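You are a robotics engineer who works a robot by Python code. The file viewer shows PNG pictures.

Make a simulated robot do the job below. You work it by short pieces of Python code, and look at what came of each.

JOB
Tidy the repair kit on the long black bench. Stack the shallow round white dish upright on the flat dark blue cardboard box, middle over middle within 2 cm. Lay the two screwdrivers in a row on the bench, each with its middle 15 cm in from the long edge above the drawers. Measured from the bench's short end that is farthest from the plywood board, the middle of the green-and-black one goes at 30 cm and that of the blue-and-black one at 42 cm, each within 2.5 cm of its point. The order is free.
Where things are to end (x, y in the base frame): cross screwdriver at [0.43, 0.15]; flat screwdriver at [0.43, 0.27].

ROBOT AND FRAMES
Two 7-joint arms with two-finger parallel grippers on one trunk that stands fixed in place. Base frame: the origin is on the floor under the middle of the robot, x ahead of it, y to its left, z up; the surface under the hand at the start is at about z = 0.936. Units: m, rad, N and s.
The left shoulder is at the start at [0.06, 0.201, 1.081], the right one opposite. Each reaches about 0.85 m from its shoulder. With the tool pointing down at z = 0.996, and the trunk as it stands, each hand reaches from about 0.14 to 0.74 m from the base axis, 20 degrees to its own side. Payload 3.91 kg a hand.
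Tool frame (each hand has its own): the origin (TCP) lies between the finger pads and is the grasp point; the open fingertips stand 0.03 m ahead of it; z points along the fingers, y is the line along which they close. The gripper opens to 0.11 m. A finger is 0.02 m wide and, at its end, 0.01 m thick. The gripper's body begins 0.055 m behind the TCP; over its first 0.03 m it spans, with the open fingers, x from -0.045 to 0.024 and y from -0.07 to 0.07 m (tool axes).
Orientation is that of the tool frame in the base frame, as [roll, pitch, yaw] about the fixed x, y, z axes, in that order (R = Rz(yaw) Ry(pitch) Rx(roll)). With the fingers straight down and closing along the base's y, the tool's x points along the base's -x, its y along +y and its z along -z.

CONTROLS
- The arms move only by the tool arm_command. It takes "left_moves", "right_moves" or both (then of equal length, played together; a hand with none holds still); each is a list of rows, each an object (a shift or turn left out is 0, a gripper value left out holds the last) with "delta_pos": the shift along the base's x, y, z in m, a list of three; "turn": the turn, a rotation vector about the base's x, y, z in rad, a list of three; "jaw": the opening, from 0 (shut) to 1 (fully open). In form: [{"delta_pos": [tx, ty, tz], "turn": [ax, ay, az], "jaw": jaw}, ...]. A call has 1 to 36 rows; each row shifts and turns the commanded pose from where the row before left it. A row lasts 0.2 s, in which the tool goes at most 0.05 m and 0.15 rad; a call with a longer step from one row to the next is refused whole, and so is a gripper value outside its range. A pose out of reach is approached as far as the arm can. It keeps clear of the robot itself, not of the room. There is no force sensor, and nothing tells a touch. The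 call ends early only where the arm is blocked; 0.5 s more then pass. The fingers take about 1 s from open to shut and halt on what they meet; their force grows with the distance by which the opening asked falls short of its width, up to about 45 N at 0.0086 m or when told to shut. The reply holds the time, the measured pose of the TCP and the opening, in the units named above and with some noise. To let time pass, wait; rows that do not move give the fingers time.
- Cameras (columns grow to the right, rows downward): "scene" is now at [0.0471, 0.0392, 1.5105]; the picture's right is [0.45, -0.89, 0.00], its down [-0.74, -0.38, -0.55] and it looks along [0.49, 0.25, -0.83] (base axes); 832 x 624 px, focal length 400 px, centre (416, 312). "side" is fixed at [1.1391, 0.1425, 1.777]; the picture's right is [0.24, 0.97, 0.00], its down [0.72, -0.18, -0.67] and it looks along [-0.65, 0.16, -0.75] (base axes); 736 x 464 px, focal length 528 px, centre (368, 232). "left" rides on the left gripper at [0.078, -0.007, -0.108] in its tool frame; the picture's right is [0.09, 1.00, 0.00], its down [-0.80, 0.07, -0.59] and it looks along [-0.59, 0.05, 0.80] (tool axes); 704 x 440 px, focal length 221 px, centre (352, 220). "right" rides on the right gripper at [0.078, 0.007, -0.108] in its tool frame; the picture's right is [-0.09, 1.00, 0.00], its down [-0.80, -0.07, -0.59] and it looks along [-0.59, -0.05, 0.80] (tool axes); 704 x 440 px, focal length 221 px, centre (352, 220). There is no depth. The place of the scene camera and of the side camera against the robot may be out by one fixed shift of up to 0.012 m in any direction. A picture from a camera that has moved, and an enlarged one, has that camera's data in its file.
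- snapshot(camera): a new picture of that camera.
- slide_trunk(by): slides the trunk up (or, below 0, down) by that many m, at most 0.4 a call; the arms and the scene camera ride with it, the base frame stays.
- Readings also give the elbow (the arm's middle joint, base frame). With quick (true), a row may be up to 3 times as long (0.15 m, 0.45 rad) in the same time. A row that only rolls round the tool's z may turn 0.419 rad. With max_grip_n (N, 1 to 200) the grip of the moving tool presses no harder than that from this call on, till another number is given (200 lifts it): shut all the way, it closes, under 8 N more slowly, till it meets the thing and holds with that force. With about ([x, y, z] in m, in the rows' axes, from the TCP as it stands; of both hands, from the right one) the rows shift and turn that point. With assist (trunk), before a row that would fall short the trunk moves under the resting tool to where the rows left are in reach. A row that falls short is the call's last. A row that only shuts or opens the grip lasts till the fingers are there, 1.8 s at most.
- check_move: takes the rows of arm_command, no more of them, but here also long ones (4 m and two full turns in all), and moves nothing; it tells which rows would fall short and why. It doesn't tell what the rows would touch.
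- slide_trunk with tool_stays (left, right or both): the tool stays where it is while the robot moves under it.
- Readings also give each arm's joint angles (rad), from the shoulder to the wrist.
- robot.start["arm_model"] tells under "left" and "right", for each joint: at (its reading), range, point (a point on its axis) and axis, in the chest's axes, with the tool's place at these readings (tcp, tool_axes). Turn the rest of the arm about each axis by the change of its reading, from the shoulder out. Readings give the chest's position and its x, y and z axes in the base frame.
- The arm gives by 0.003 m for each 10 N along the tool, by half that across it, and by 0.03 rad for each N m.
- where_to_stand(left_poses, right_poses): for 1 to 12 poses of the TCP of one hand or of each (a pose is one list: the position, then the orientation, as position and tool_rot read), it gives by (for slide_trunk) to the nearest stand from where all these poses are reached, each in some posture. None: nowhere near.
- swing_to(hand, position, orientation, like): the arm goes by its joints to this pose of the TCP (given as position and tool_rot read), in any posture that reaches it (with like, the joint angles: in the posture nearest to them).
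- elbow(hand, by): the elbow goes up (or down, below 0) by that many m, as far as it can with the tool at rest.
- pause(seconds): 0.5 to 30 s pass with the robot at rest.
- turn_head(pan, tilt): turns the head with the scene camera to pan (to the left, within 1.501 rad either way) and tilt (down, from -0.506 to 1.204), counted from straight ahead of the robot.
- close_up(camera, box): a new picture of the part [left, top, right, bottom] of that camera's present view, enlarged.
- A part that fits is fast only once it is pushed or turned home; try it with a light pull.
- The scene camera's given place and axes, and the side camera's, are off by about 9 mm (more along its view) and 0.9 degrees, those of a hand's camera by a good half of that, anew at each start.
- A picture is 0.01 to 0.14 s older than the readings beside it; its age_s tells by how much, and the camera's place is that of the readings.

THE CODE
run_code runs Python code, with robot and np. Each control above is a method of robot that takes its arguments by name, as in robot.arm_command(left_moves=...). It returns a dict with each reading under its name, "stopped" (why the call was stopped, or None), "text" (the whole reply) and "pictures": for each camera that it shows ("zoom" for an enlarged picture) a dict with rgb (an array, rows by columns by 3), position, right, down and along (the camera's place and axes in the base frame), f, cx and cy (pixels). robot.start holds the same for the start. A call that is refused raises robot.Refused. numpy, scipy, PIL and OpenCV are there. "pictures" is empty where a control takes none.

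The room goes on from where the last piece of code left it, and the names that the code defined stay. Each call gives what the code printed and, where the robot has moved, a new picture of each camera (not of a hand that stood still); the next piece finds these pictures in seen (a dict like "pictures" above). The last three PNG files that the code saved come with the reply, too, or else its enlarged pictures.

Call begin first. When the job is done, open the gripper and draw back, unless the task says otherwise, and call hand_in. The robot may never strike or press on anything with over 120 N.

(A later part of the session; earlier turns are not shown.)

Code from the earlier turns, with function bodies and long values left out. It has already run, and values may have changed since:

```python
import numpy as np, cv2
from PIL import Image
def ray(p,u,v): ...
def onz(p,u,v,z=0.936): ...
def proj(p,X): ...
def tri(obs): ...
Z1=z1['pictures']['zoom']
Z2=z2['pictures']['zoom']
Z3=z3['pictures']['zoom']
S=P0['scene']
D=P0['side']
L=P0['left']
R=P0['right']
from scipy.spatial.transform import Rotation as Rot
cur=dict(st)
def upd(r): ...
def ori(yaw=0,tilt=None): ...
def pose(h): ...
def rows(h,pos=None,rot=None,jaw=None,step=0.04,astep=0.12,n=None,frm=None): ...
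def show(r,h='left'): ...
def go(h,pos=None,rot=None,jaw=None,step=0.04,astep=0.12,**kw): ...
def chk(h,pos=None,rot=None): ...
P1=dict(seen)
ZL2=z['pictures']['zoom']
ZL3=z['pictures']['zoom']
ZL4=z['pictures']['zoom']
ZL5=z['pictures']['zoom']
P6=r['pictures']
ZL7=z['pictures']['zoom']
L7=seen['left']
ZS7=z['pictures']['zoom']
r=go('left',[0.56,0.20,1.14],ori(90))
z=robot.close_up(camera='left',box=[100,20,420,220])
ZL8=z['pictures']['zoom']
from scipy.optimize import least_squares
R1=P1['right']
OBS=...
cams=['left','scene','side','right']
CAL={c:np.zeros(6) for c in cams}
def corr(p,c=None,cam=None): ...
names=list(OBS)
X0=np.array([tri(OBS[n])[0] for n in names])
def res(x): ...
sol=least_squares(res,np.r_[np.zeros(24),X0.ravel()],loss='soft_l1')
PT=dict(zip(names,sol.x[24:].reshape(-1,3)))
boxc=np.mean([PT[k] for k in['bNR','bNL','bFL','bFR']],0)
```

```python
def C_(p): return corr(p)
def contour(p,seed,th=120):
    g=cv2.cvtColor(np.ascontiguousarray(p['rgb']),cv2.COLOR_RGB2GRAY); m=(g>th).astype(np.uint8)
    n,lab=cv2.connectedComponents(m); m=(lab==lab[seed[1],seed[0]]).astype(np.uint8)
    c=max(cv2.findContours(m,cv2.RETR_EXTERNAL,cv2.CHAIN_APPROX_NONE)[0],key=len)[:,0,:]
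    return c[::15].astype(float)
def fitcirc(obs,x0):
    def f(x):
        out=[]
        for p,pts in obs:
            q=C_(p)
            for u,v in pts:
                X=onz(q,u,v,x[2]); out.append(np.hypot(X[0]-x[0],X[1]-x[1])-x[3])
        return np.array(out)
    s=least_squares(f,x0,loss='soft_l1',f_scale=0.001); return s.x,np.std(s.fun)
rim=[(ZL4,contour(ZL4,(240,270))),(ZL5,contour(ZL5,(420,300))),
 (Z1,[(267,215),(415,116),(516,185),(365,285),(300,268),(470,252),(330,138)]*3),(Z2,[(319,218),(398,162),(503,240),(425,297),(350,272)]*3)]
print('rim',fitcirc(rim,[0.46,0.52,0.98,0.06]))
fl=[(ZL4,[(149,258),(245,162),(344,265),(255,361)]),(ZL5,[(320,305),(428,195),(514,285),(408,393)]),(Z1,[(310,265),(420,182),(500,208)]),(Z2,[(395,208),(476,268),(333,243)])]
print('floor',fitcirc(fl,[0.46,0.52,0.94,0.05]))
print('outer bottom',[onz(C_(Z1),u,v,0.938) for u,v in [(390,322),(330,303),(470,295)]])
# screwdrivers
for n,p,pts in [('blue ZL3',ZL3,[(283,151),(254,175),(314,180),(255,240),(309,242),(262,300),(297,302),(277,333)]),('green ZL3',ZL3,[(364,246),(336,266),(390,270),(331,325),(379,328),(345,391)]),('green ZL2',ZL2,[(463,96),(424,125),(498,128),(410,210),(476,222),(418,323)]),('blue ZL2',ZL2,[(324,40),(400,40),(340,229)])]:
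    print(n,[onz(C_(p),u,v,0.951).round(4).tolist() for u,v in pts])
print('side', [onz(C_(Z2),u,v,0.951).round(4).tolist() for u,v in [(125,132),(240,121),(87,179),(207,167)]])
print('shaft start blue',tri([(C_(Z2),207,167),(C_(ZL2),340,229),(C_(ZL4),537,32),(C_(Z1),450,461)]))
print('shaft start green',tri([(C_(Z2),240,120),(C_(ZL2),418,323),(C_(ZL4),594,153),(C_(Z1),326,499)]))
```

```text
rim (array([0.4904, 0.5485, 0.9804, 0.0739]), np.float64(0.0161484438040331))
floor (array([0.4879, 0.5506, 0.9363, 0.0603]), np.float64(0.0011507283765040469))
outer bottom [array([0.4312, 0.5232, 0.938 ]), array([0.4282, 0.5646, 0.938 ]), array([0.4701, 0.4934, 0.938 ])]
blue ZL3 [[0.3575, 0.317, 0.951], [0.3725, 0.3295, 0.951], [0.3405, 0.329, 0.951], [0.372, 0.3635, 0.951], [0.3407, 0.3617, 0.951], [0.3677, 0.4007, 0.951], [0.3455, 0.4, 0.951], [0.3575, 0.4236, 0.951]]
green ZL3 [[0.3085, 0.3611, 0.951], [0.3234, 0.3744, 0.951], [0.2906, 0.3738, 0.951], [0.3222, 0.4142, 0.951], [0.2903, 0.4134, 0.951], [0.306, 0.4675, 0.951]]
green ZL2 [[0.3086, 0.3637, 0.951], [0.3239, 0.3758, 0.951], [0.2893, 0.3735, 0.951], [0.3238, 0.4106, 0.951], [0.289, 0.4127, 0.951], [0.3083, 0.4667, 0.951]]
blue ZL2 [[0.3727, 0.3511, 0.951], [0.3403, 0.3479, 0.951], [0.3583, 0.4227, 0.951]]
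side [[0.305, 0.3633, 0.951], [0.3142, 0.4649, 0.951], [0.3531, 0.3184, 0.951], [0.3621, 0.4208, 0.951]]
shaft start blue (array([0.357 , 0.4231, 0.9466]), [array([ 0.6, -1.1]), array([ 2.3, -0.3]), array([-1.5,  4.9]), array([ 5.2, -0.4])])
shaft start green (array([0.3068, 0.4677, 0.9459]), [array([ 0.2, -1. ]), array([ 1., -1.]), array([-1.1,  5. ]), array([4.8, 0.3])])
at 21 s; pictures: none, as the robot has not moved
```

```python
rim=[(ZL4,contour(ZL4,(240,270),165)),(ZL5,contour(ZL5,(420,300),175)),
 (Z1,[(267,215),(415,116),(516,185),(365,285),(300,268),(470,252),(330,138)]*3),(Z2,[(319,218),(398,162),(503,240),(425,297),(350,272)]*3)]
rimx,sd=fitcirc(rim,[0.46,0.52,0.98,0.06]);print(rimx,sd)
def drawc(p,circs,img=None):
    img=np.ascontiguousarray(p['rgb']).copy() if img is None else img; q=C_(p)
    for (x,y,z,r),col in circs:
        for t in np.linspace(0,2*np.pi,72):
            u,v=proj(q,[x+r*np.cos(t),y+r*np.sin(t),z]); cv2.circle(img,(int(round(u)),int(round(v))),1,col,-1)
    return img
cs=[(rimx,(255,0,0)),([rimx[0],rimx[1],0.936,0.062],(0,255,0))]
Image.fromarray(drawc(Z1,cs)).save('a.png');Image.fromarray(drawc(ZL4,cs)).save('b.png');Image.fromarray(drawc(Z2,cs)).save('c.png')
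```

```text
[0.487  0.5504 0.9777 0.072 ] 0.000580749555953443
at 21 s; pictures: a.png, b.png, c.png
```

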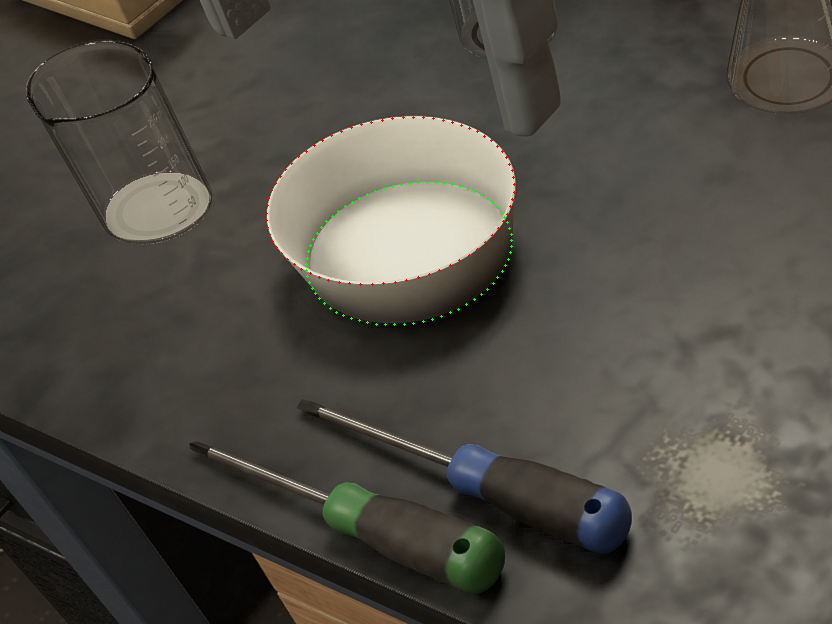

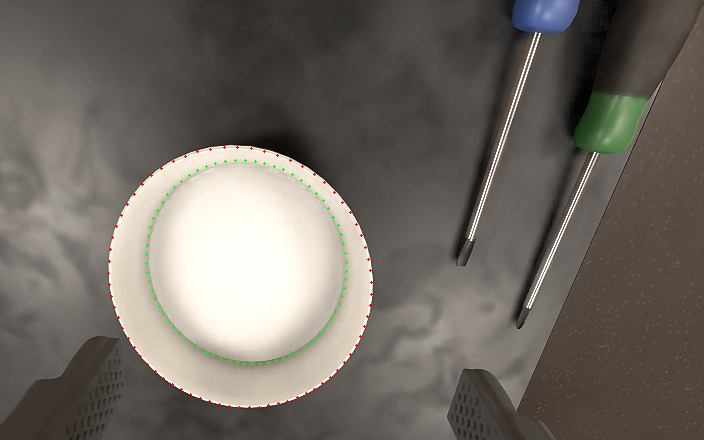

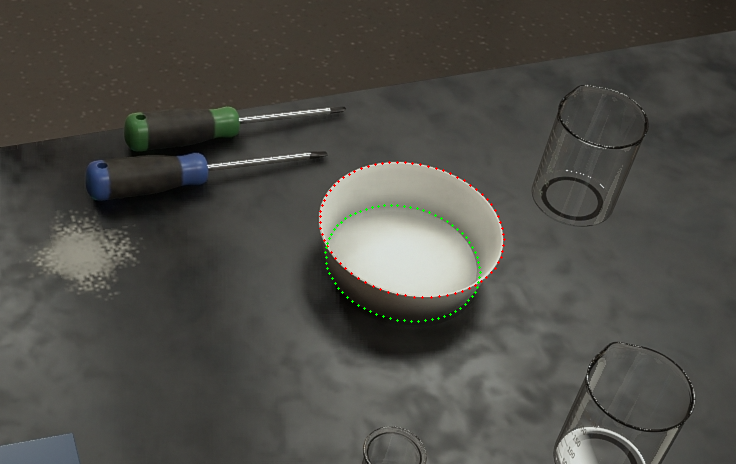

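```python
def fine(h,pos,rot,tol=0.0012,it=3):
    for i in range(it):
        p,r=pose(h)
        if np.linalg.norm(p-pos)<tol and (rot*r.inv()).magnitude()<0.01: break
        rr=upd(robot.arm_command(**{h+'_moves':rows(h,pos,rot,n=2)+[{}]}))
    print('fine',pose(h)[0],np.array(cur[h+'_tool_rot']),cur[h+'_finger_gap'])
r=go('left',[0.36,0.36,1.12],ori(90),jaw=0.42)
r=go('left',[0.3065,0.418,1.02],ori(90),step=0.025)
fine('left',np.array([0.3065,0.418,1.02]),ori(90))
z=robot.close_up(camera='left',box=[230,100,470,250]); Za=z['pictures']['zoom']; Za['cam']='left'
def tool2base(h,v):
    p,r=pose(h); return p+r.apply(v)
def mark(p,pts,name,cam=None):
    img=np.ascontiguousarray(p['rgb']).copy(); q=corr(p,cam=cam)
    for X in pts:
        u,v=proj(q,X); cv2.drawMarker(img,(int(round(u)),int(round(v))),(255,0,0),cv2.MARKER_CROSS,9,1)
    Image.fromarray(img).save(name)
g=cur['left_finger_gap']/2
pts=[tool2base('left',[sx*0.01,sy*(g+t),0.03]) for sx in(-1,1) for sy in(-1,1) for t in (0,0.01)]
pts+=[[0.3065+s*(g+t),0.418+sx*0.01,0.951] for s in(-1,1) for t in(0,0.01) for sx in(-1,1)]
mark(Za,pts,'a.png')
```

```text
t 22.5 stop None left [0.3581 0.3599 1.1185] [-3.139  0.001 -1.566] gap 0.0463 q [0.005, -0.01, -0.208, 1.756, -0.354, 1.33, 1.435] elbow [0.0573, 0.3158, 1.3995]
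t 24.2 stop None left [0.3065 0.4199 1.0215] [ 3.14   0.006 -1.576] gap 0.0463 q [0.178, 0.014, -0.38, 1.976, -0.356, 0.99, 1.18] elbow [0.0645, 0.3185, 1.3985]
fine [0.307  0.4173 1.0198] [-3.14  -0.002 -1.567] 0.0463
at 25 s; pictures: scene, left, side, a.png
```

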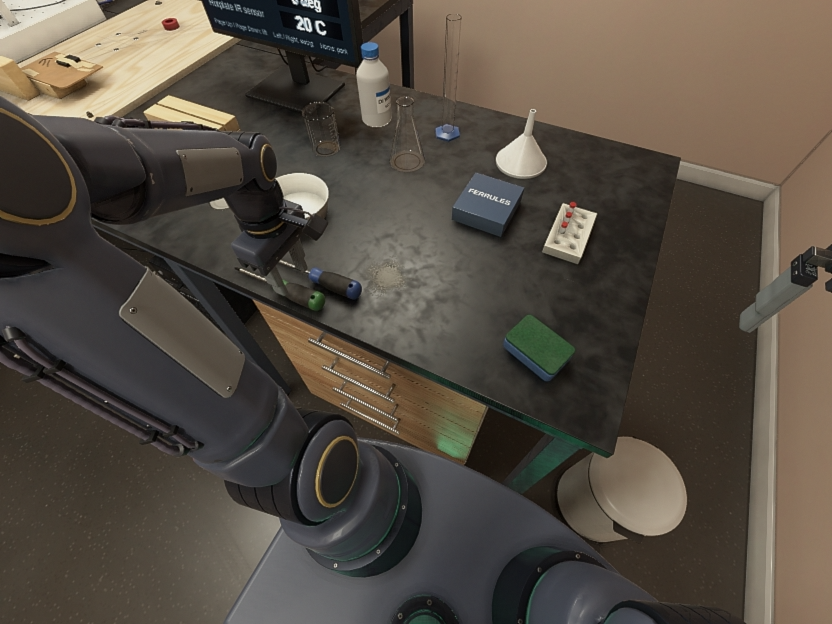

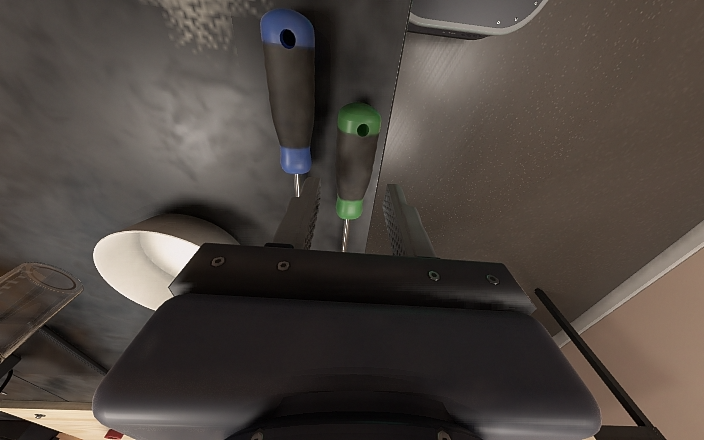

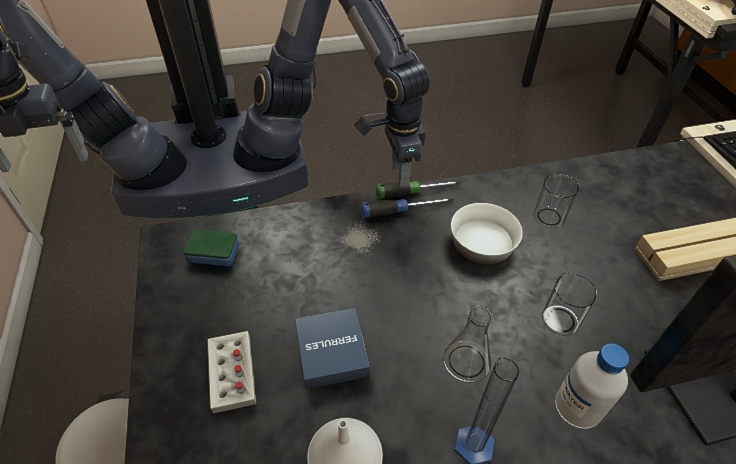

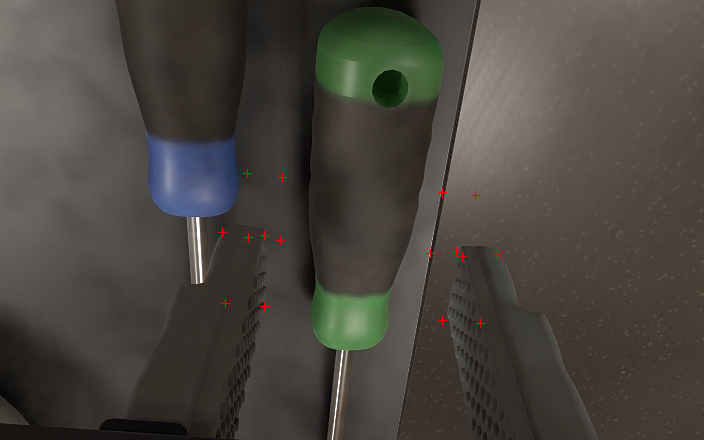

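```python
T=np.array([0.3065,0.416,0.972])
r=go('left',T,ori(90),step=0.012)
fine('left',T,ori(90))
z=robot.close_up(camera='left',box=[230,100,470,250])
z=robot.close_up(camera='side',box=[340,140,480,228])
```

```text
t 26.2 stop None left [0.308  0.4131 0.9707] [ 3.14  -0.002 -1.574] gap 0.0464 q [0.216, 0.119, -0.405, 2.044, -0.328, 0.812, 1.159] elbow [0.1003, 0.325, 1.3894]
fine [0.3068 0.416  0.9697] [ 3.137 -0.002 -1.573] 0.0463
at 29 s; pictures: scene, left, side, 038_zoom.png, 039_zoom.png
```

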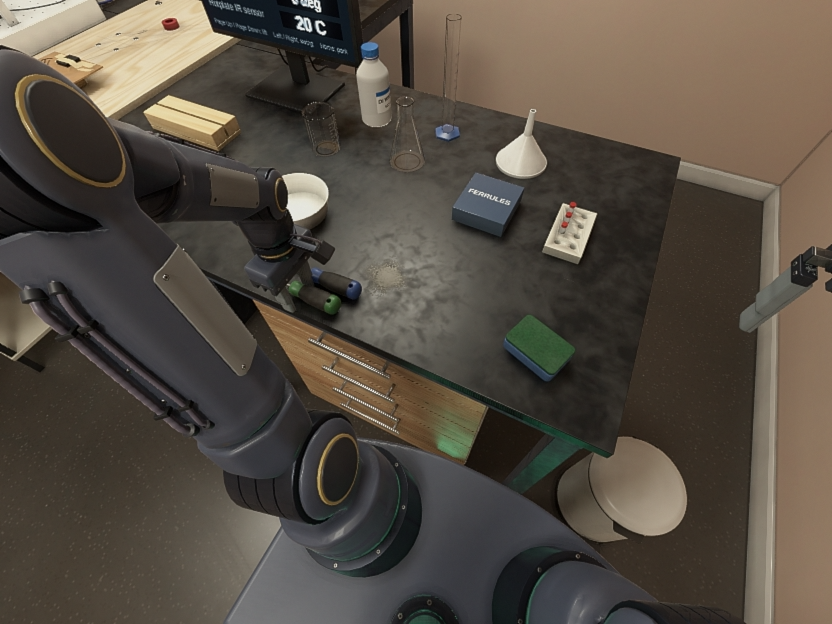

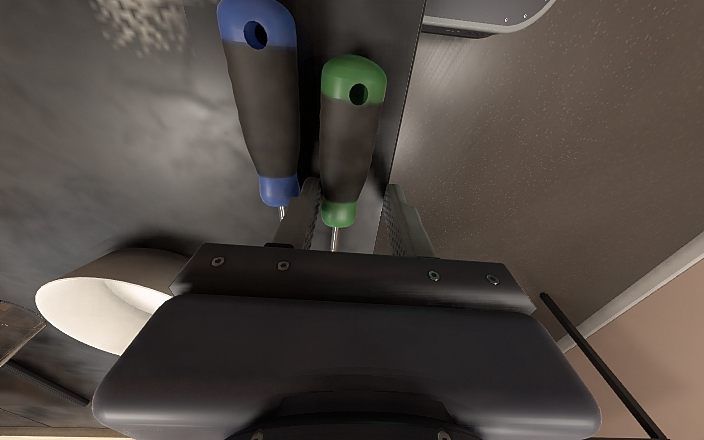

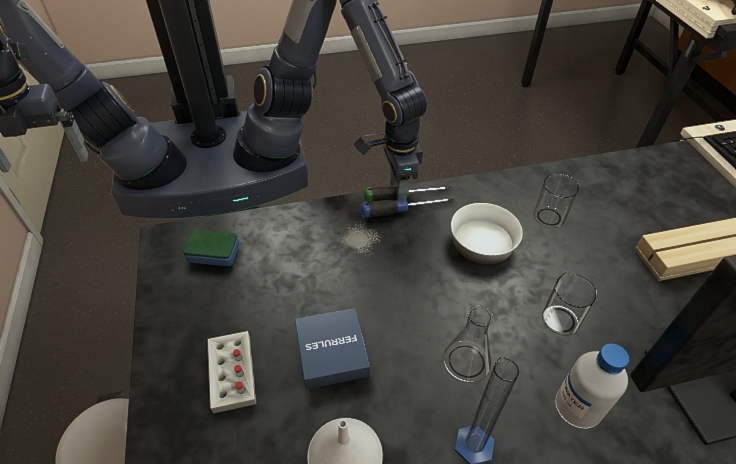

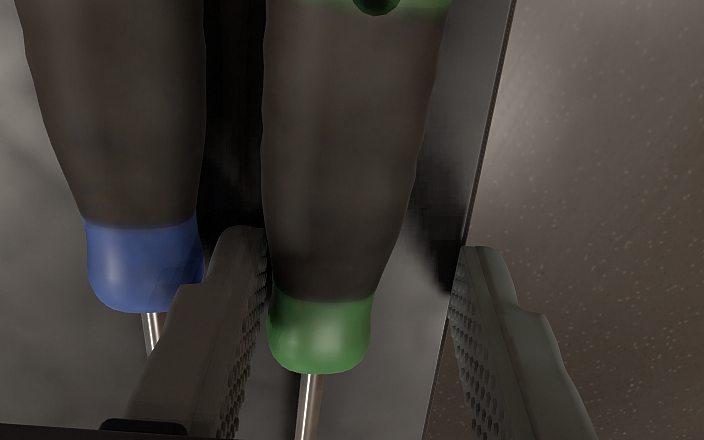

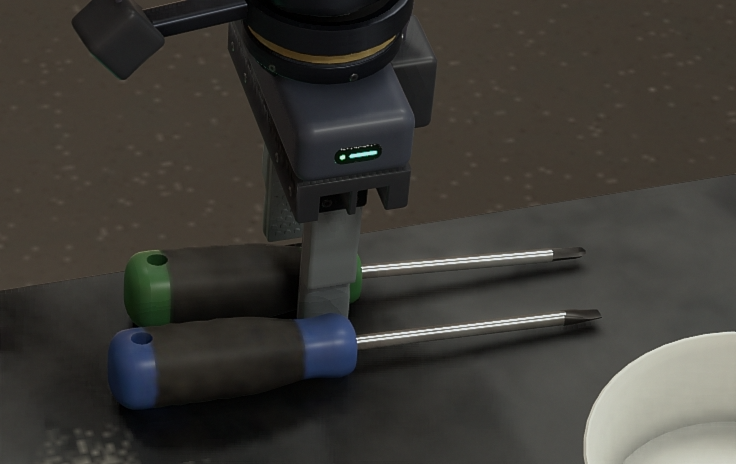

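```python
Zb=z['pictures']['zoom'];Zb['cam']='side'
Lb=seen['left'];Lb['cam']='left'
print(r['text'])
print(cur['text'])
print('hole',tri([(C_(Zb),157,260),(C_(Lb),358,94)]))
print('blue hole',tri([(C_(Zb),142,338),(C_(Lb),255,35)]), PT['bhole'])
print('tip',onz(C_(Zb),587,251,0.938),'blue tip',onz(C_(Zb),601,315,0.9386),PT['btip'])
print('shaft start',tri([(C_(Zb),362,271),(C_(Lb),336,227)]))
print([onz(C_(Lb),u,v,0.951).round(4).tolist() for u,v in [(354,54),(322,80),(386,85),(319,150),(373,152),(336,227)]])
z=robot.close_up(camera='scene',box=[240,230,380,335])
```

```text
time_s: 26.2
left_position: [0.308, 0.4131, 0.9707]
left_tool_rot: [3.14, -0.002, -1.574]
left_finger_gap: 0.0464
left_joint angles: [0.216, 0.119, -0.405, 2.044, -0.328, 0.812, 1.159]
left_elbow: [0.1003, 0.325, 1.3894]
right_position: [0.3573, -0.2202, 1.2198]
right_tool_rot: [-3.141, -0.002, 3.141]
right_finger_gap: 0.1102
right_joint angles: [-0.368, 0.003, -0.04, 1.59, -0.332, 1.663, 0.316]
right_elbow: [0.0601, -0.3161, 1.3967]
left joints allow a turn about the tool's z of: [4.189, -1.92]
trunk travel left (down, up): [-0.525, 0.065]
chest position: [0.0014, 0.0008, 1.0793]
chest axes: [[1.0, 0.0, -0.0011], [0.0, 1.0, -0.0004], [0.0011, 0.0004, 1.0]]
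head pan, tilt: [0.468, 0.984]
time_s: 28.9
left_position: [0.3068, 0.416, 0.9697]
left_tool_rot: [3.137, -0.002, -1.573]
left_finger_gap: 0.0463
left_joint angles: [0.22, 0.122, -0.408, 2.044, -0.326, 0.808, 1.152]
left_elbow: [0.1003, 0.3269, 1.3928]
right_position: [0.3573, -0.2202, 1.2198]
right_tool_rot: [-3.139, -0.003, 3.141]
right_finger_gap: 0.1102
right_joint angles: [-0.368, 0.003, -0.04, 1.59, -0.332, 1.663, 0.316]
right_elbow: [0.0601, -0.3161, 1.3967]
left joints allow a turn about the tool's z of: [4.189, -1.92]
trunk travel left (down, up): [-0.525, 0.065]
chest position: [0.0014, 0.0008, 1.0793]
chest axes: [[1.0, 0.0, -0.0011], [0.0, 1.0, -0.0004], [0.0011, 0.0004, 1.0]]
head pan, tilt: [0.468, 0.984]
hole (array([0.3103, 0.348 , 0.9648]), [array([-0.8, -0. ]), array([-0.2,  1. ])])
blue hole (array([0.354 , 0.331 , 0.9652]), [array([-1.1, -0.1]), array([-0.1,  1.6])]) [0.3542 0.3324 0.9597]
tip [0.3196 0.5394 0.938 ] blue tip [0.3591 0.5317 0.9386] [0.3569 0.532  0.9386]
shaft start (array([0.3176, 0.4383, 0.9477]), [array([ 2.7, -3.2]), array([-0.6, -2.2])])
[[0.3134, 0.333, 0.951], [0.3283, 0.3447, 0.951], [0.2961, 0.344, 0.951], [0.3298, 0.3803, 0.951], [0.2976, 0.3786, 0.951], [0.317, 0.4377, 0.951]]
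at 29 s; pictures: 041_zoom.png
```

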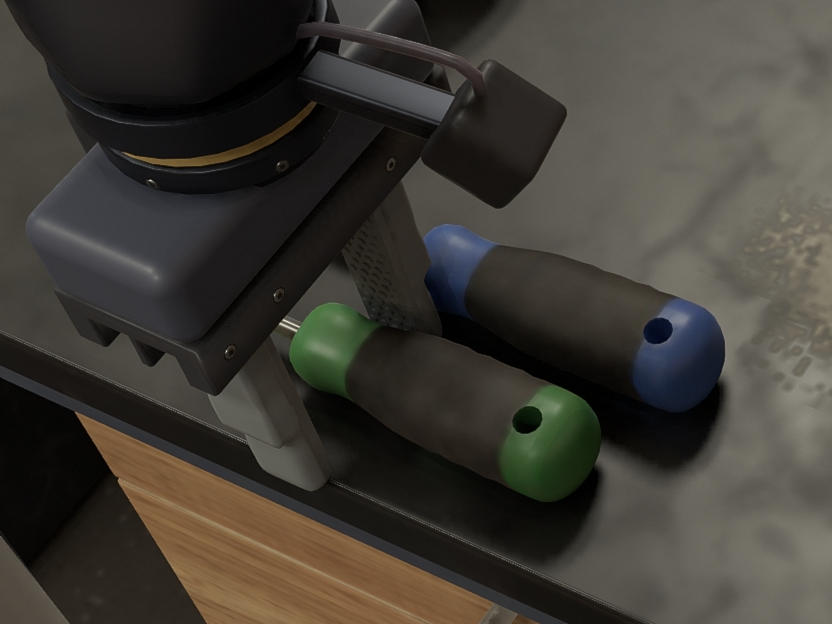

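```python
def mv(h,rws,**kw):
    r=upd(robot.arm_command(**{h+'_moves':rws},**kw)); show(r,h); return r
mv('left',[{'delta_pos':[0.003,0,0],'turn':[0,0,-0.015]},{'jaw':0.040/0.11},{}])
mv('left',[{'delta_pos':[0.003,0,0],'turn':[0,0,-0.015]},{'jaw':0.034/0.11},{}])
mv('left',[{'delta_pos':[0.002,0,0]},{}])
mv('left',[{'jaw':0},{},{}],max_grip_n=30)
z=robot.close_up(camera='left',box=[230,40,470,260]); Zc=z['pictures']['zoom'];Zc['cam']='left'
z=robot.close_up(camera='side',box=[340,140,480,228]); Zd=z['pictures']['zoom'];Zd['cam']='side'
```

```text
t 29.8 stop None left [0.3095 0.4158 0.971 ] [ 3.14  -0.001 -1.586] gap 0.0402 q [0.22, 0.126, -0.405, 2.037, -0.325, 0.81, 1.141] elbow [0.1024, 0.3255, 1.3926]
t 30.7 stop None left [0.3134 0.4158 0.9707] [ 3.139 -0.003 -1.605] gap 0.0341 q [0.22, 0.134, -0.401, 2.026, -0.323, 0.813, 1.126] elbow [0.1033, 0.3262, 1.3905]
t 31.2 stop None left [0.3139 0.4162 0.9724] [ 3.139 -0.003 -1.603] gap 0.0341 q [0.218, 0.136, -0.4, 2.023, -0.321, 0.817, 1.129] elbow [0.1044, 0.3289, 1.3911]
t 32.6 stop None left [0.3151 0.4163 0.9709] [ 3.139 -0.002 -1.603] gap 0.0271 q [0.218, 0.14, -0.4, 2.021, -0.321, 0.815, 1.127] elbow [0.1063, 0.326, 1.3902]
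at 33 s; pictures: scene, left, side, 046_zoom.png, 047_zoom.png
```

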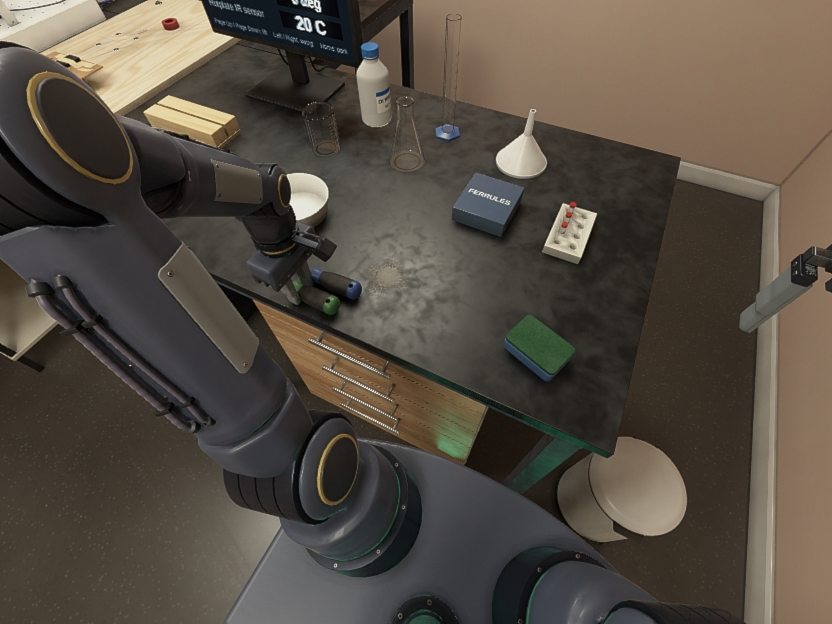

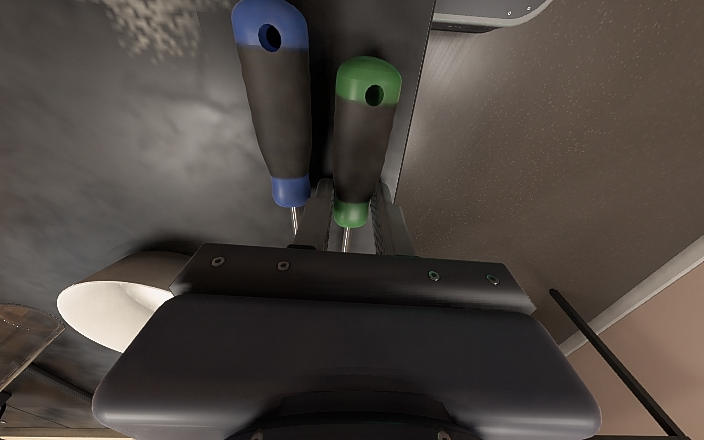

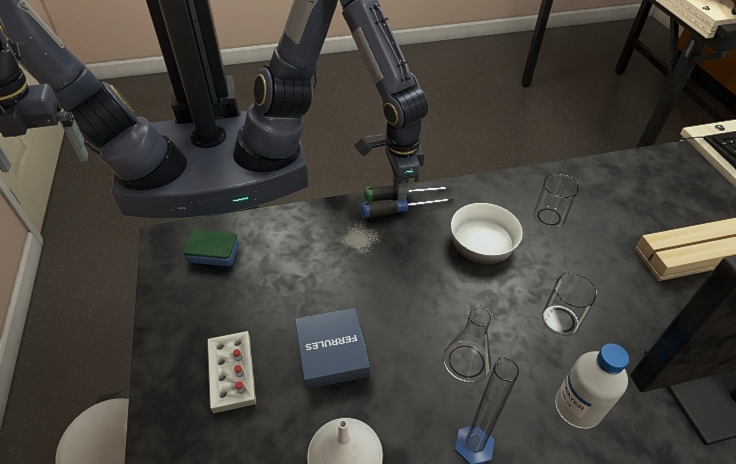

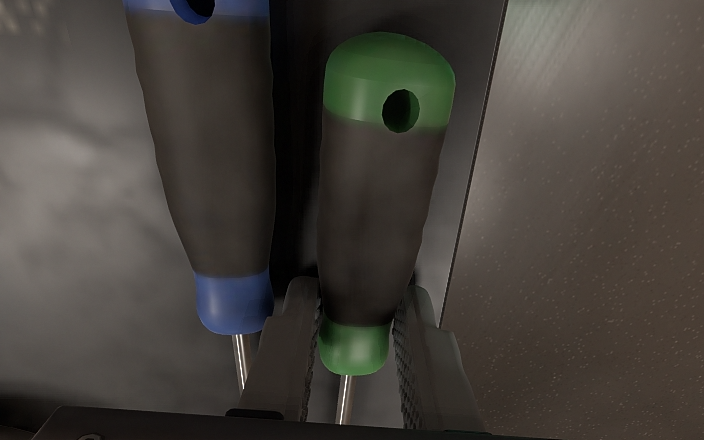

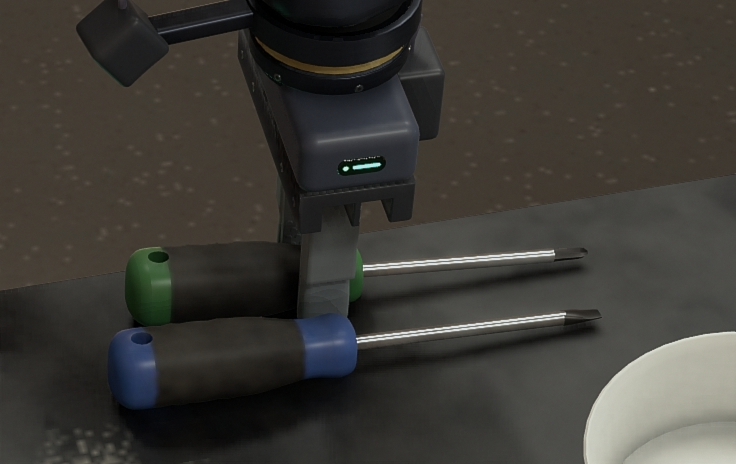

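```python
gp,gr=pose('left')
mv('left',[{'delta_pos':[0,0,0.01]}]*3+[{}])
z=robot.close_up(camera='left',box=[230,40,470,260])
z=robot.close_up(camera='side',box=[340,130,480,218])
```

```text
t 33.7 stop None left [0.3146 0.4158 1.0014] [ 3.137 -0.002 -1.603] gap 0.0275 q [0.188, 0.072, -0.386, 1.986, -0.337, 0.925, 1.147] elbow [0.0848, 0.3234, 1.3933]
at 34 s; pictures: scene, left, side, 050_zoom.png, 051_zoom.png
```

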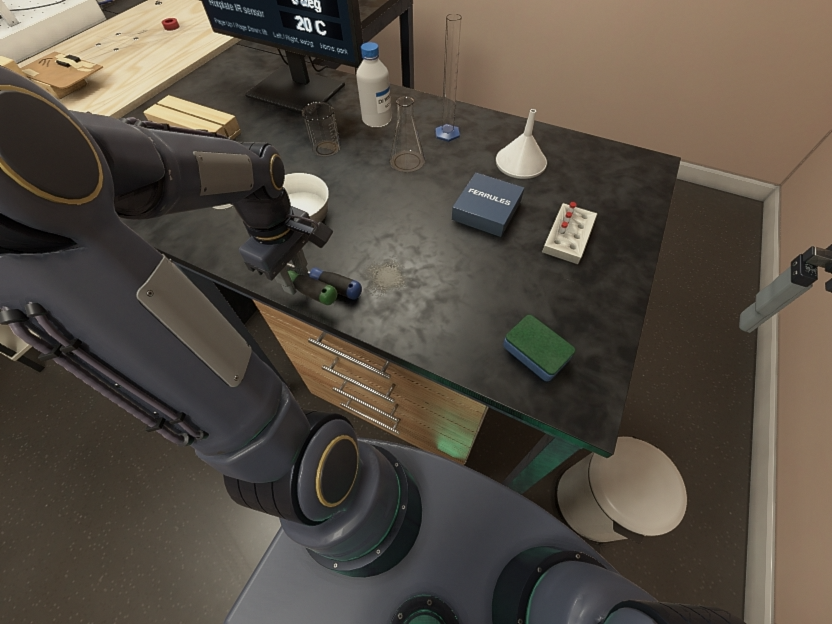

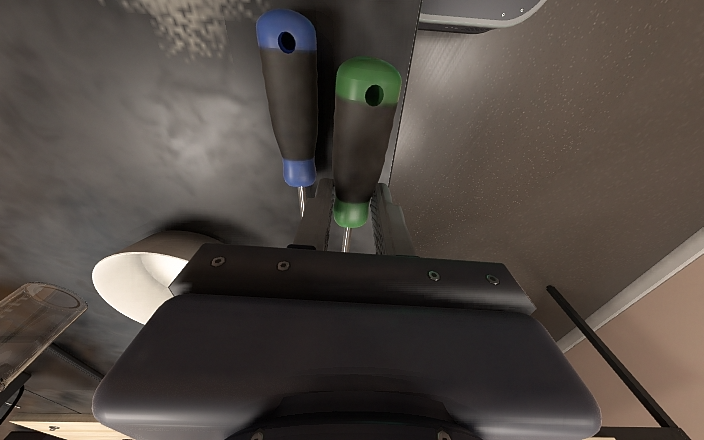

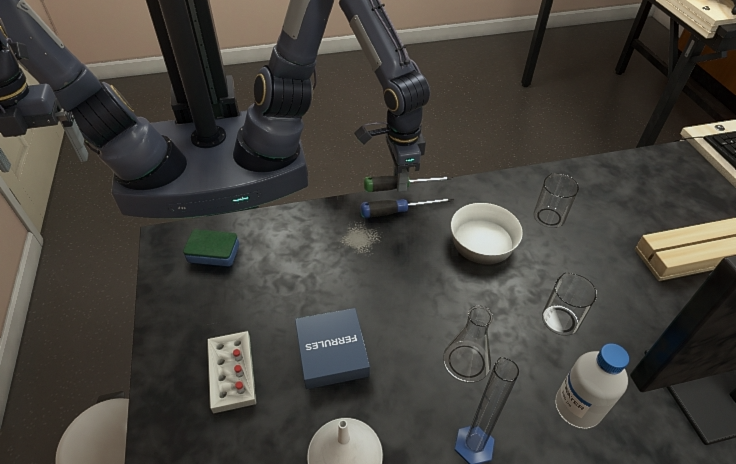

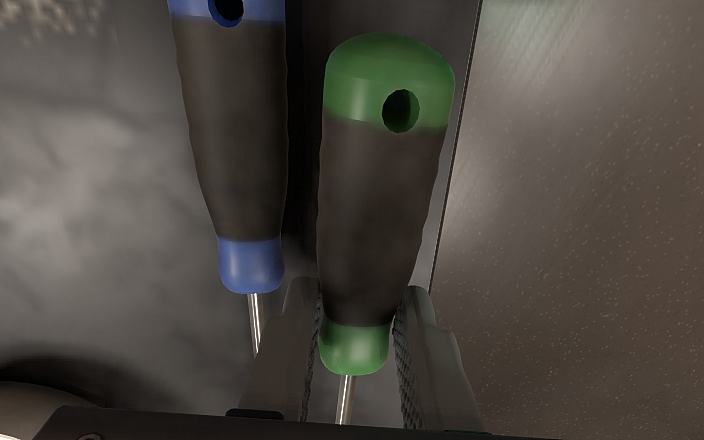

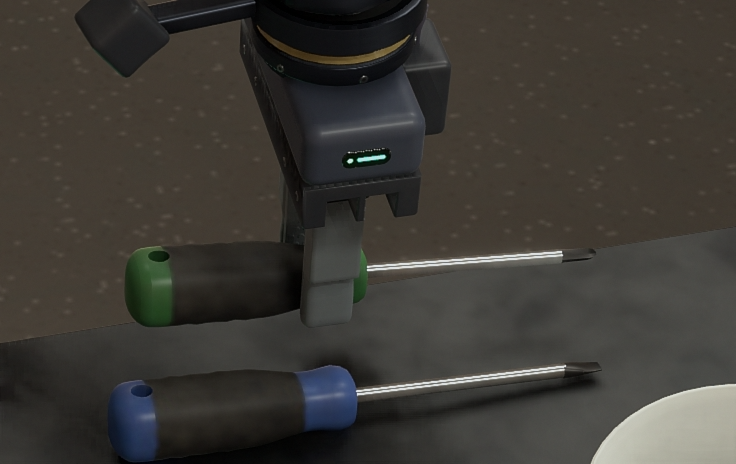

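```python
go('left',[0.315,0.416,1.06],None,step=0.02)
go('left',[0.413,0.151,1.05],ori(0),step=0.03,astep=0.1)
go('left',[0.413,0.151,0.995],ori(0),step=0.015)
fine('left',np.array([0.413,0.151,0.995]),ori(0),tol=0.002)
z=robot.close_up(camera='scene',box=[370,220,530,340])
```

```text
t 34.9 stop None left [0.3128 0.4159 1.0581] [ 3.139 -0.002 -1.603] gap 0.0275 q [0.145, -0.033, -0.346, 1.895, -0.353, 1.133, 1.175] elbow [0.0488, 0.3144, 1.3968]
t 39.3 stop None left [0.4152 0.1511 1.0508] [-3.139  0.    -3.14 ] gap 0.0275 q [-0.227, 0.325, 0.082, 1.826, -0.396, 1.133, 0.503] elbow [0.1639, 0.2906, 1.3878]
t 40.6 stop None left [0.4117 0.1519 0.9964] [ 3.141  0.005 -3.141] gap 0.0275 q [-0.208, 0.405, 0.049, 1.92, -0.447, 0.955, 0.541] elbow [0.1916, 0.2827, 1.3821]
fine [0.4138 0.1527 0.9943] [ 3.141 -0.001 -3.141] 0.0275
at 43 s; pictures: scene, left, side, 059_zoom.png
```

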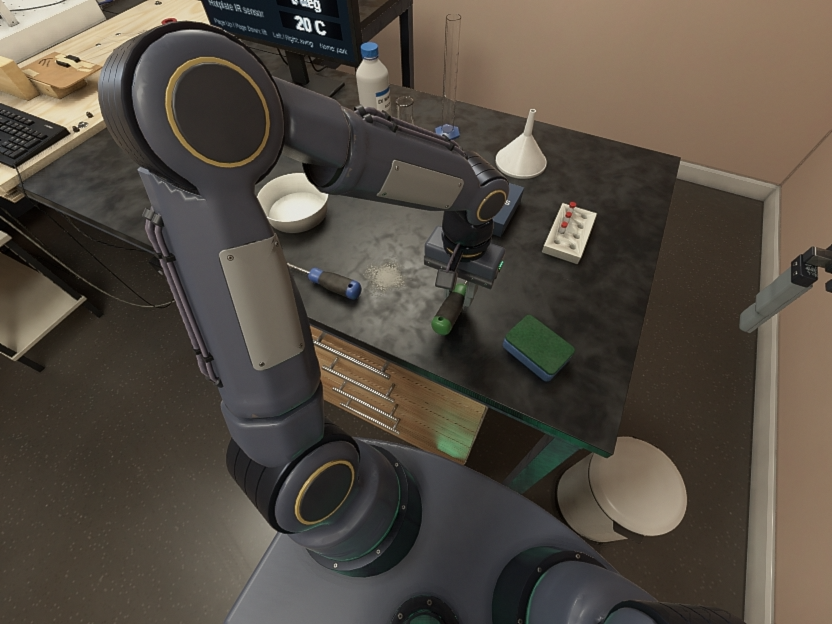

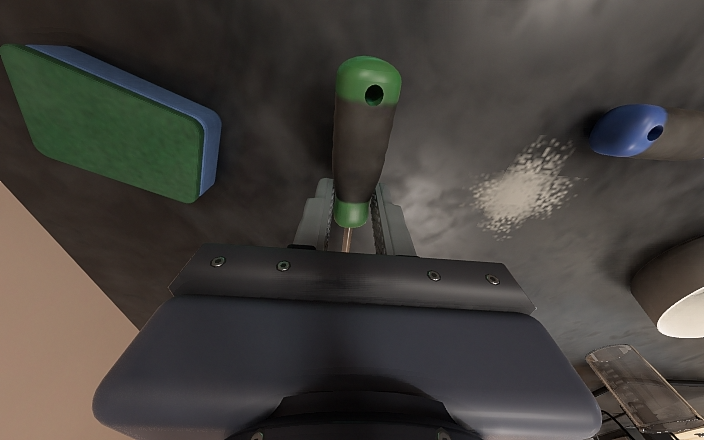

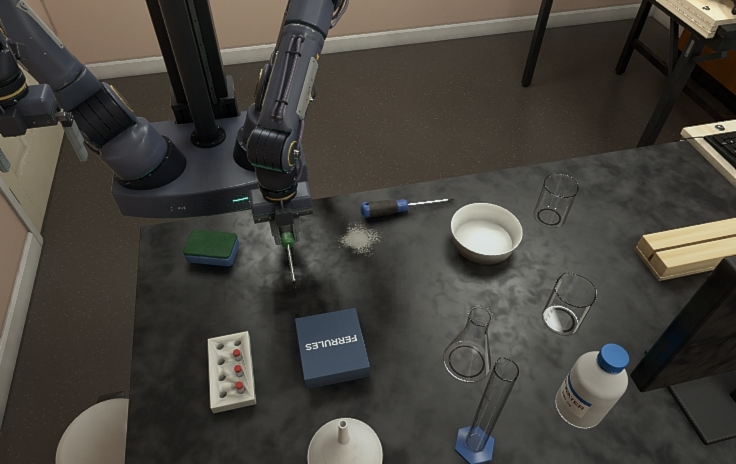

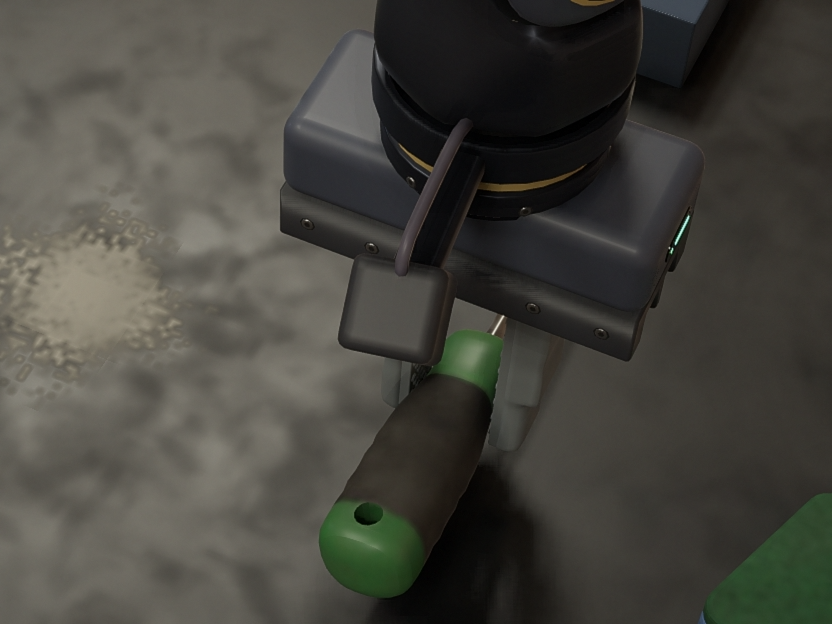

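```python
go('left',[0.413,0.151,0.976],ori(0),step=0.006)
p,_=pose('left')
mv('left',[{'delta_pos':[0,0,(0.9705-p[2])/3]}]*3+[{}])
mv('left',[{'jaw':0.034/0.11},{},{'jaw':0.055/0.11},{},{}])
z=robot.close_up(camera='left',box=[230,40,470,260])
mv('left',[{'delta_pos':[0,0,0.012]}]*3+[{'delta_pos':[0,0,0.03]}]*3)
z=robot.close_up(camera='side',box=[220,190,400,304])
```

```text
t 44.0 stop None left [0.4145 0.1492 0.9759] [ 3.141 -0.001 -3.141] gap 0.0275 q [-0.175, 0.454, 0.073, 1.93, -0.48, 0.906, 0.569] elbow [0.2073, 0.28, 1.3731]
t 44.9 stop None left [0.4143 0.1505 0.9716] [ 3.141 -0.001 -3.141] gap 0.0275 q [-0.171, 0.463, 0.068, 1.937, -0.485, 0.888, 0.571] elbow [0.2081, 0.2823, 1.3751]
t 47.1 stop None left [0.4148 0.1506 0.9713] [ 3.14  -0.002  3.136] gap 0.0551 q [-0.169, 0.464, 0.07, 1.934, -0.485, 0.892, 0.56] elbow [0.2081, 0.2823, 1.3751]
t 48.9 stop None left [0.4134 0.1487 1.0962] [-3.141 -0.002  3.134] gap 0.0551 q [-0.234, 0.279, 0.129, 1.742, -0.379, 1.276, 0.492] elbow [0.1494, 0.2926, 1.3891]
at 49 s; pictures: scene, left, side, 064_zoom.png, 066_zoom.png
```

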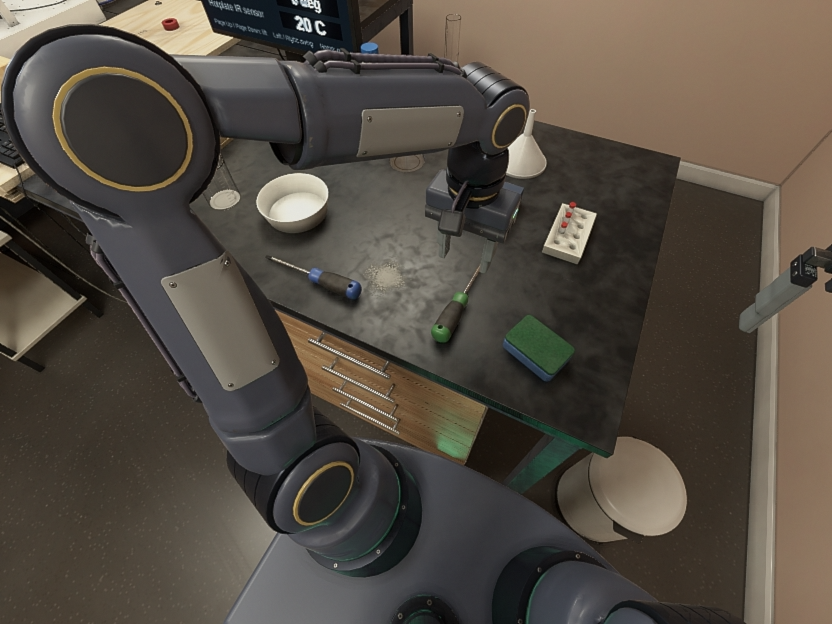

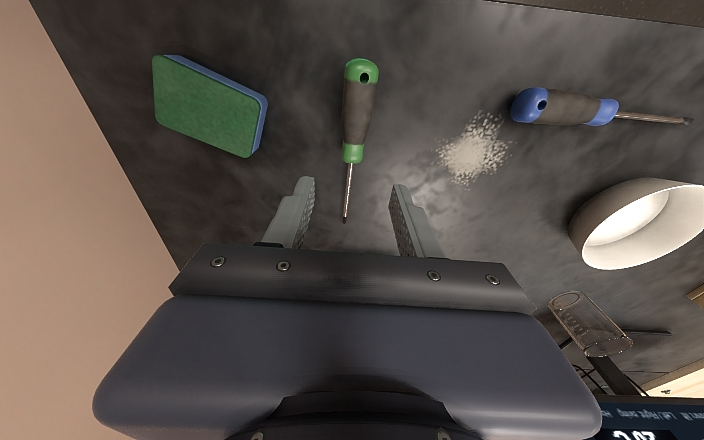

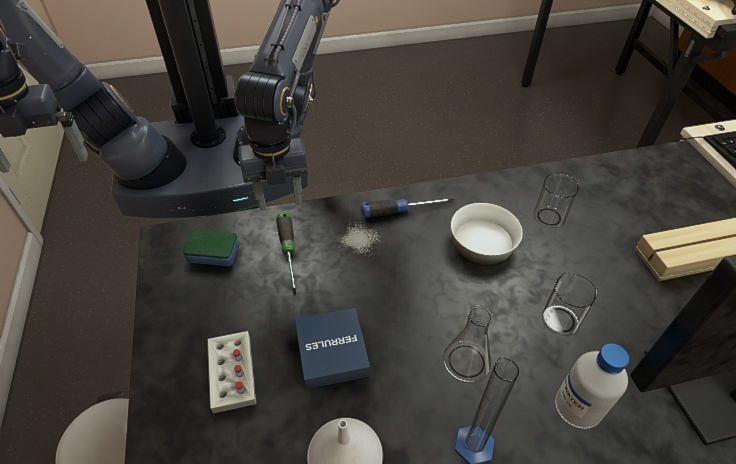

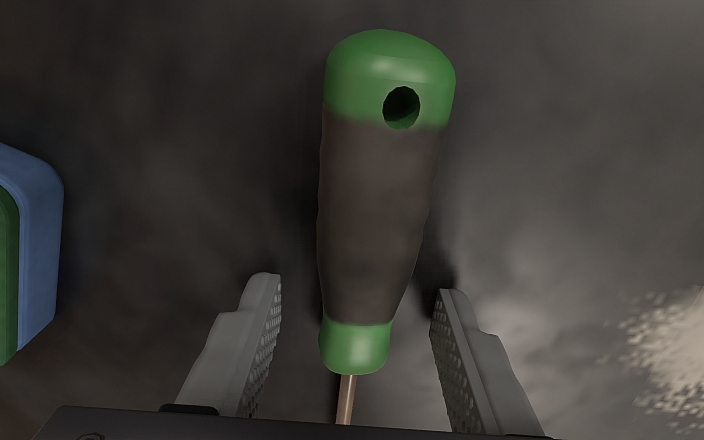

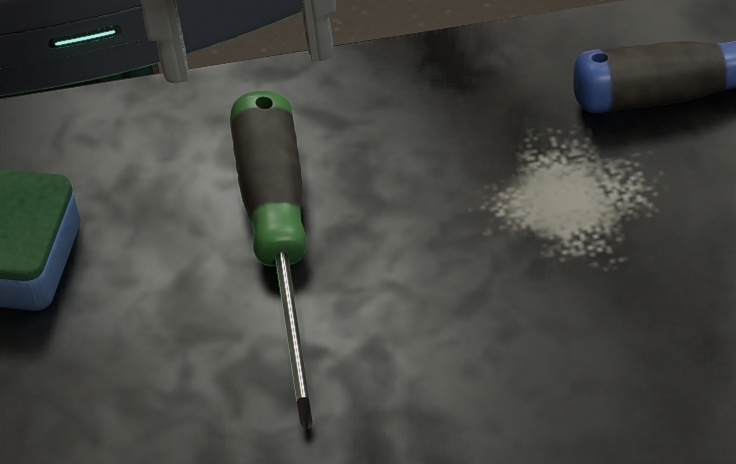

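```python
Lg=seen['left'];Lg['cam']='left'
b=onz(C_(Lg),362,58,0.952);t=onz(C_(Lg),344,223,0.938);print('green',b,t,(b+t)/2)
T=np.array([0.357,0.378,1.02])
go('left',[0.357,0.378,1.08],ori(90),jaw=0.06/0.11)
go('left',T,ori(90),step=0.02)
fine('left',T,ori(90),tol=0.002)
z=robot.close_up(camera='left',box=[230,60,470,260]); Ze=z['pictures']['zoom'];Ze['cam']='left'
```

```text
green [0.3326 0.1515 0.952 ] [0.538  0.1475 0.938 ] [0.4353 0.1495 0.945 ]
t 52.6 stop None left [0.3577 0.3798 1.0811] [-3.139  0.002 -1.569] gap 0.0603 q [0.07, 0.033, -0.248, 1.812, -0.349, 1.201, 1.365] elbow [0.0703, 0.3183, 1.3995]
t 54.0 stop None left [0.3571 0.3768 1.0177] [ 3.139  0.    -1.568] gap 0.0603 q [0.112, 0.12, -0.279, 1.922, -0.349, 0.997, 1.361] elbow [0.1016, 0.3209, 1.3938]
fine [0.3574 0.3777 1.0214] [ 3.141  0.    -1.568] 0.0603
at 55 s; pictures: scene, left, side, 071_zoom.png
```

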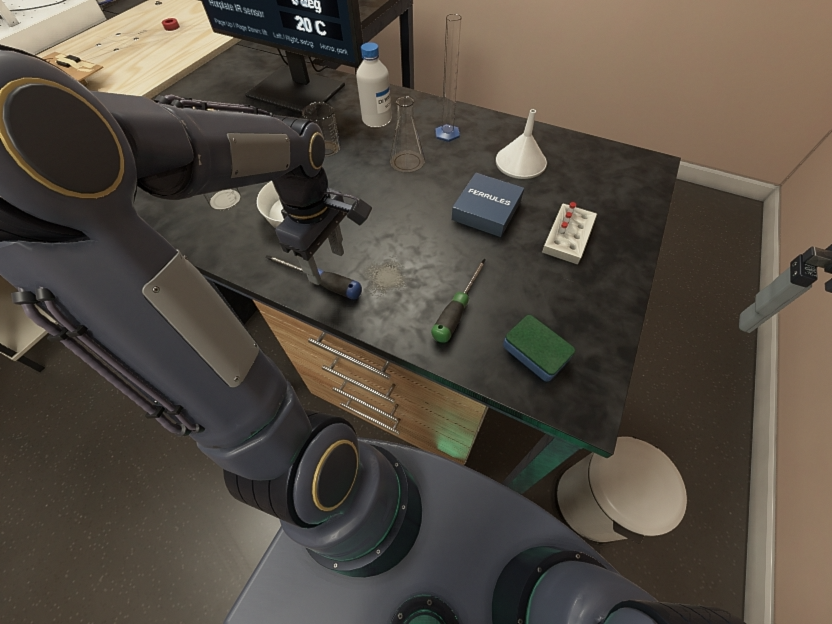

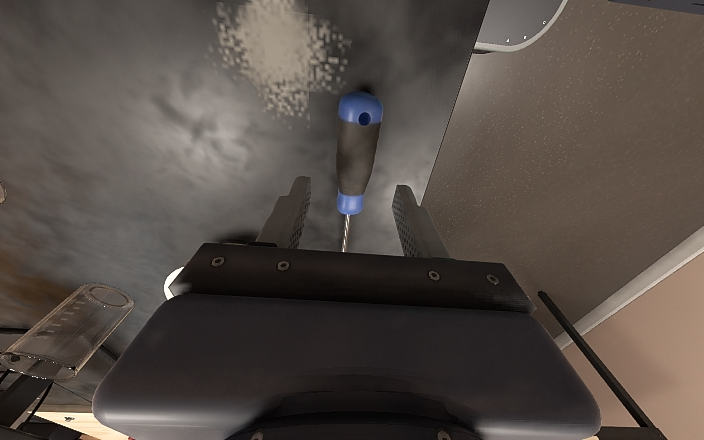

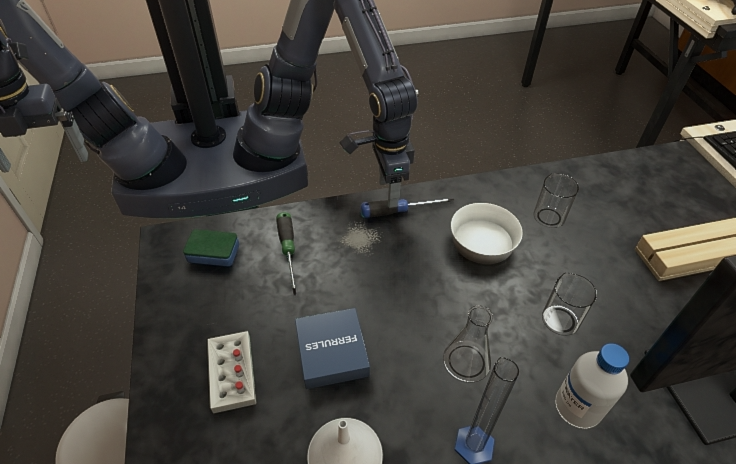

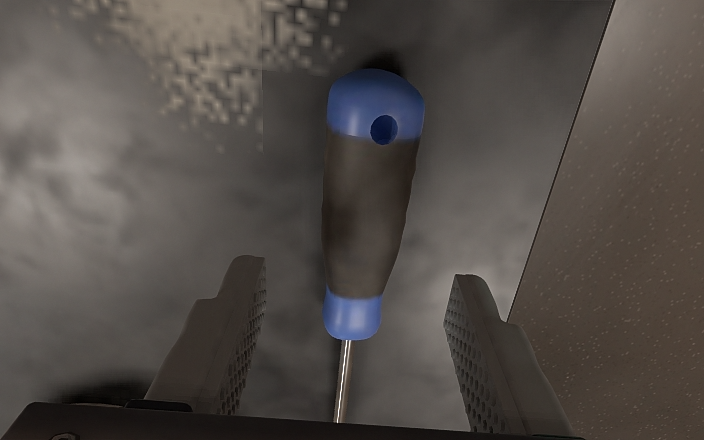

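```python
T=np.array([0.357,0.382,0.972])
go('left',T,ori(90),step=0.012)
mv('left',[{},{}])
z=robot.close_up(camera='left',box=[230,60,470,260]); Ze=z['pictures']['zoom'];Ze['cam']='left'
z=robot.close_up(camera='side',box=[340,150,480,238]); Zf=z['pictures']['zoom'];Zf['cam']='side'
```

```text
t 56.0 stop None left [0.3547 0.3813 0.97  ] [ 3.138  0.    -1.568] gap 0.0603 q [0.162, 0.218, -0.307, 1.974, -0.339, 0.833, 1.328] elbow [0.1286, 0.3252, 1.3853]
t 56.5 stop None left [0.3549 0.3813 0.9705] [ 3.139  0.    -1.568] gap 0.0603 q [0.162, 0.216, -0.307, 1.974, -0.339, 0.833, 1.328] elbow [0.1317, 0.3277, 1.3889]
at 57 s; pictures: scene, left, side, 075_zoom.png, 076_zoom.png
```

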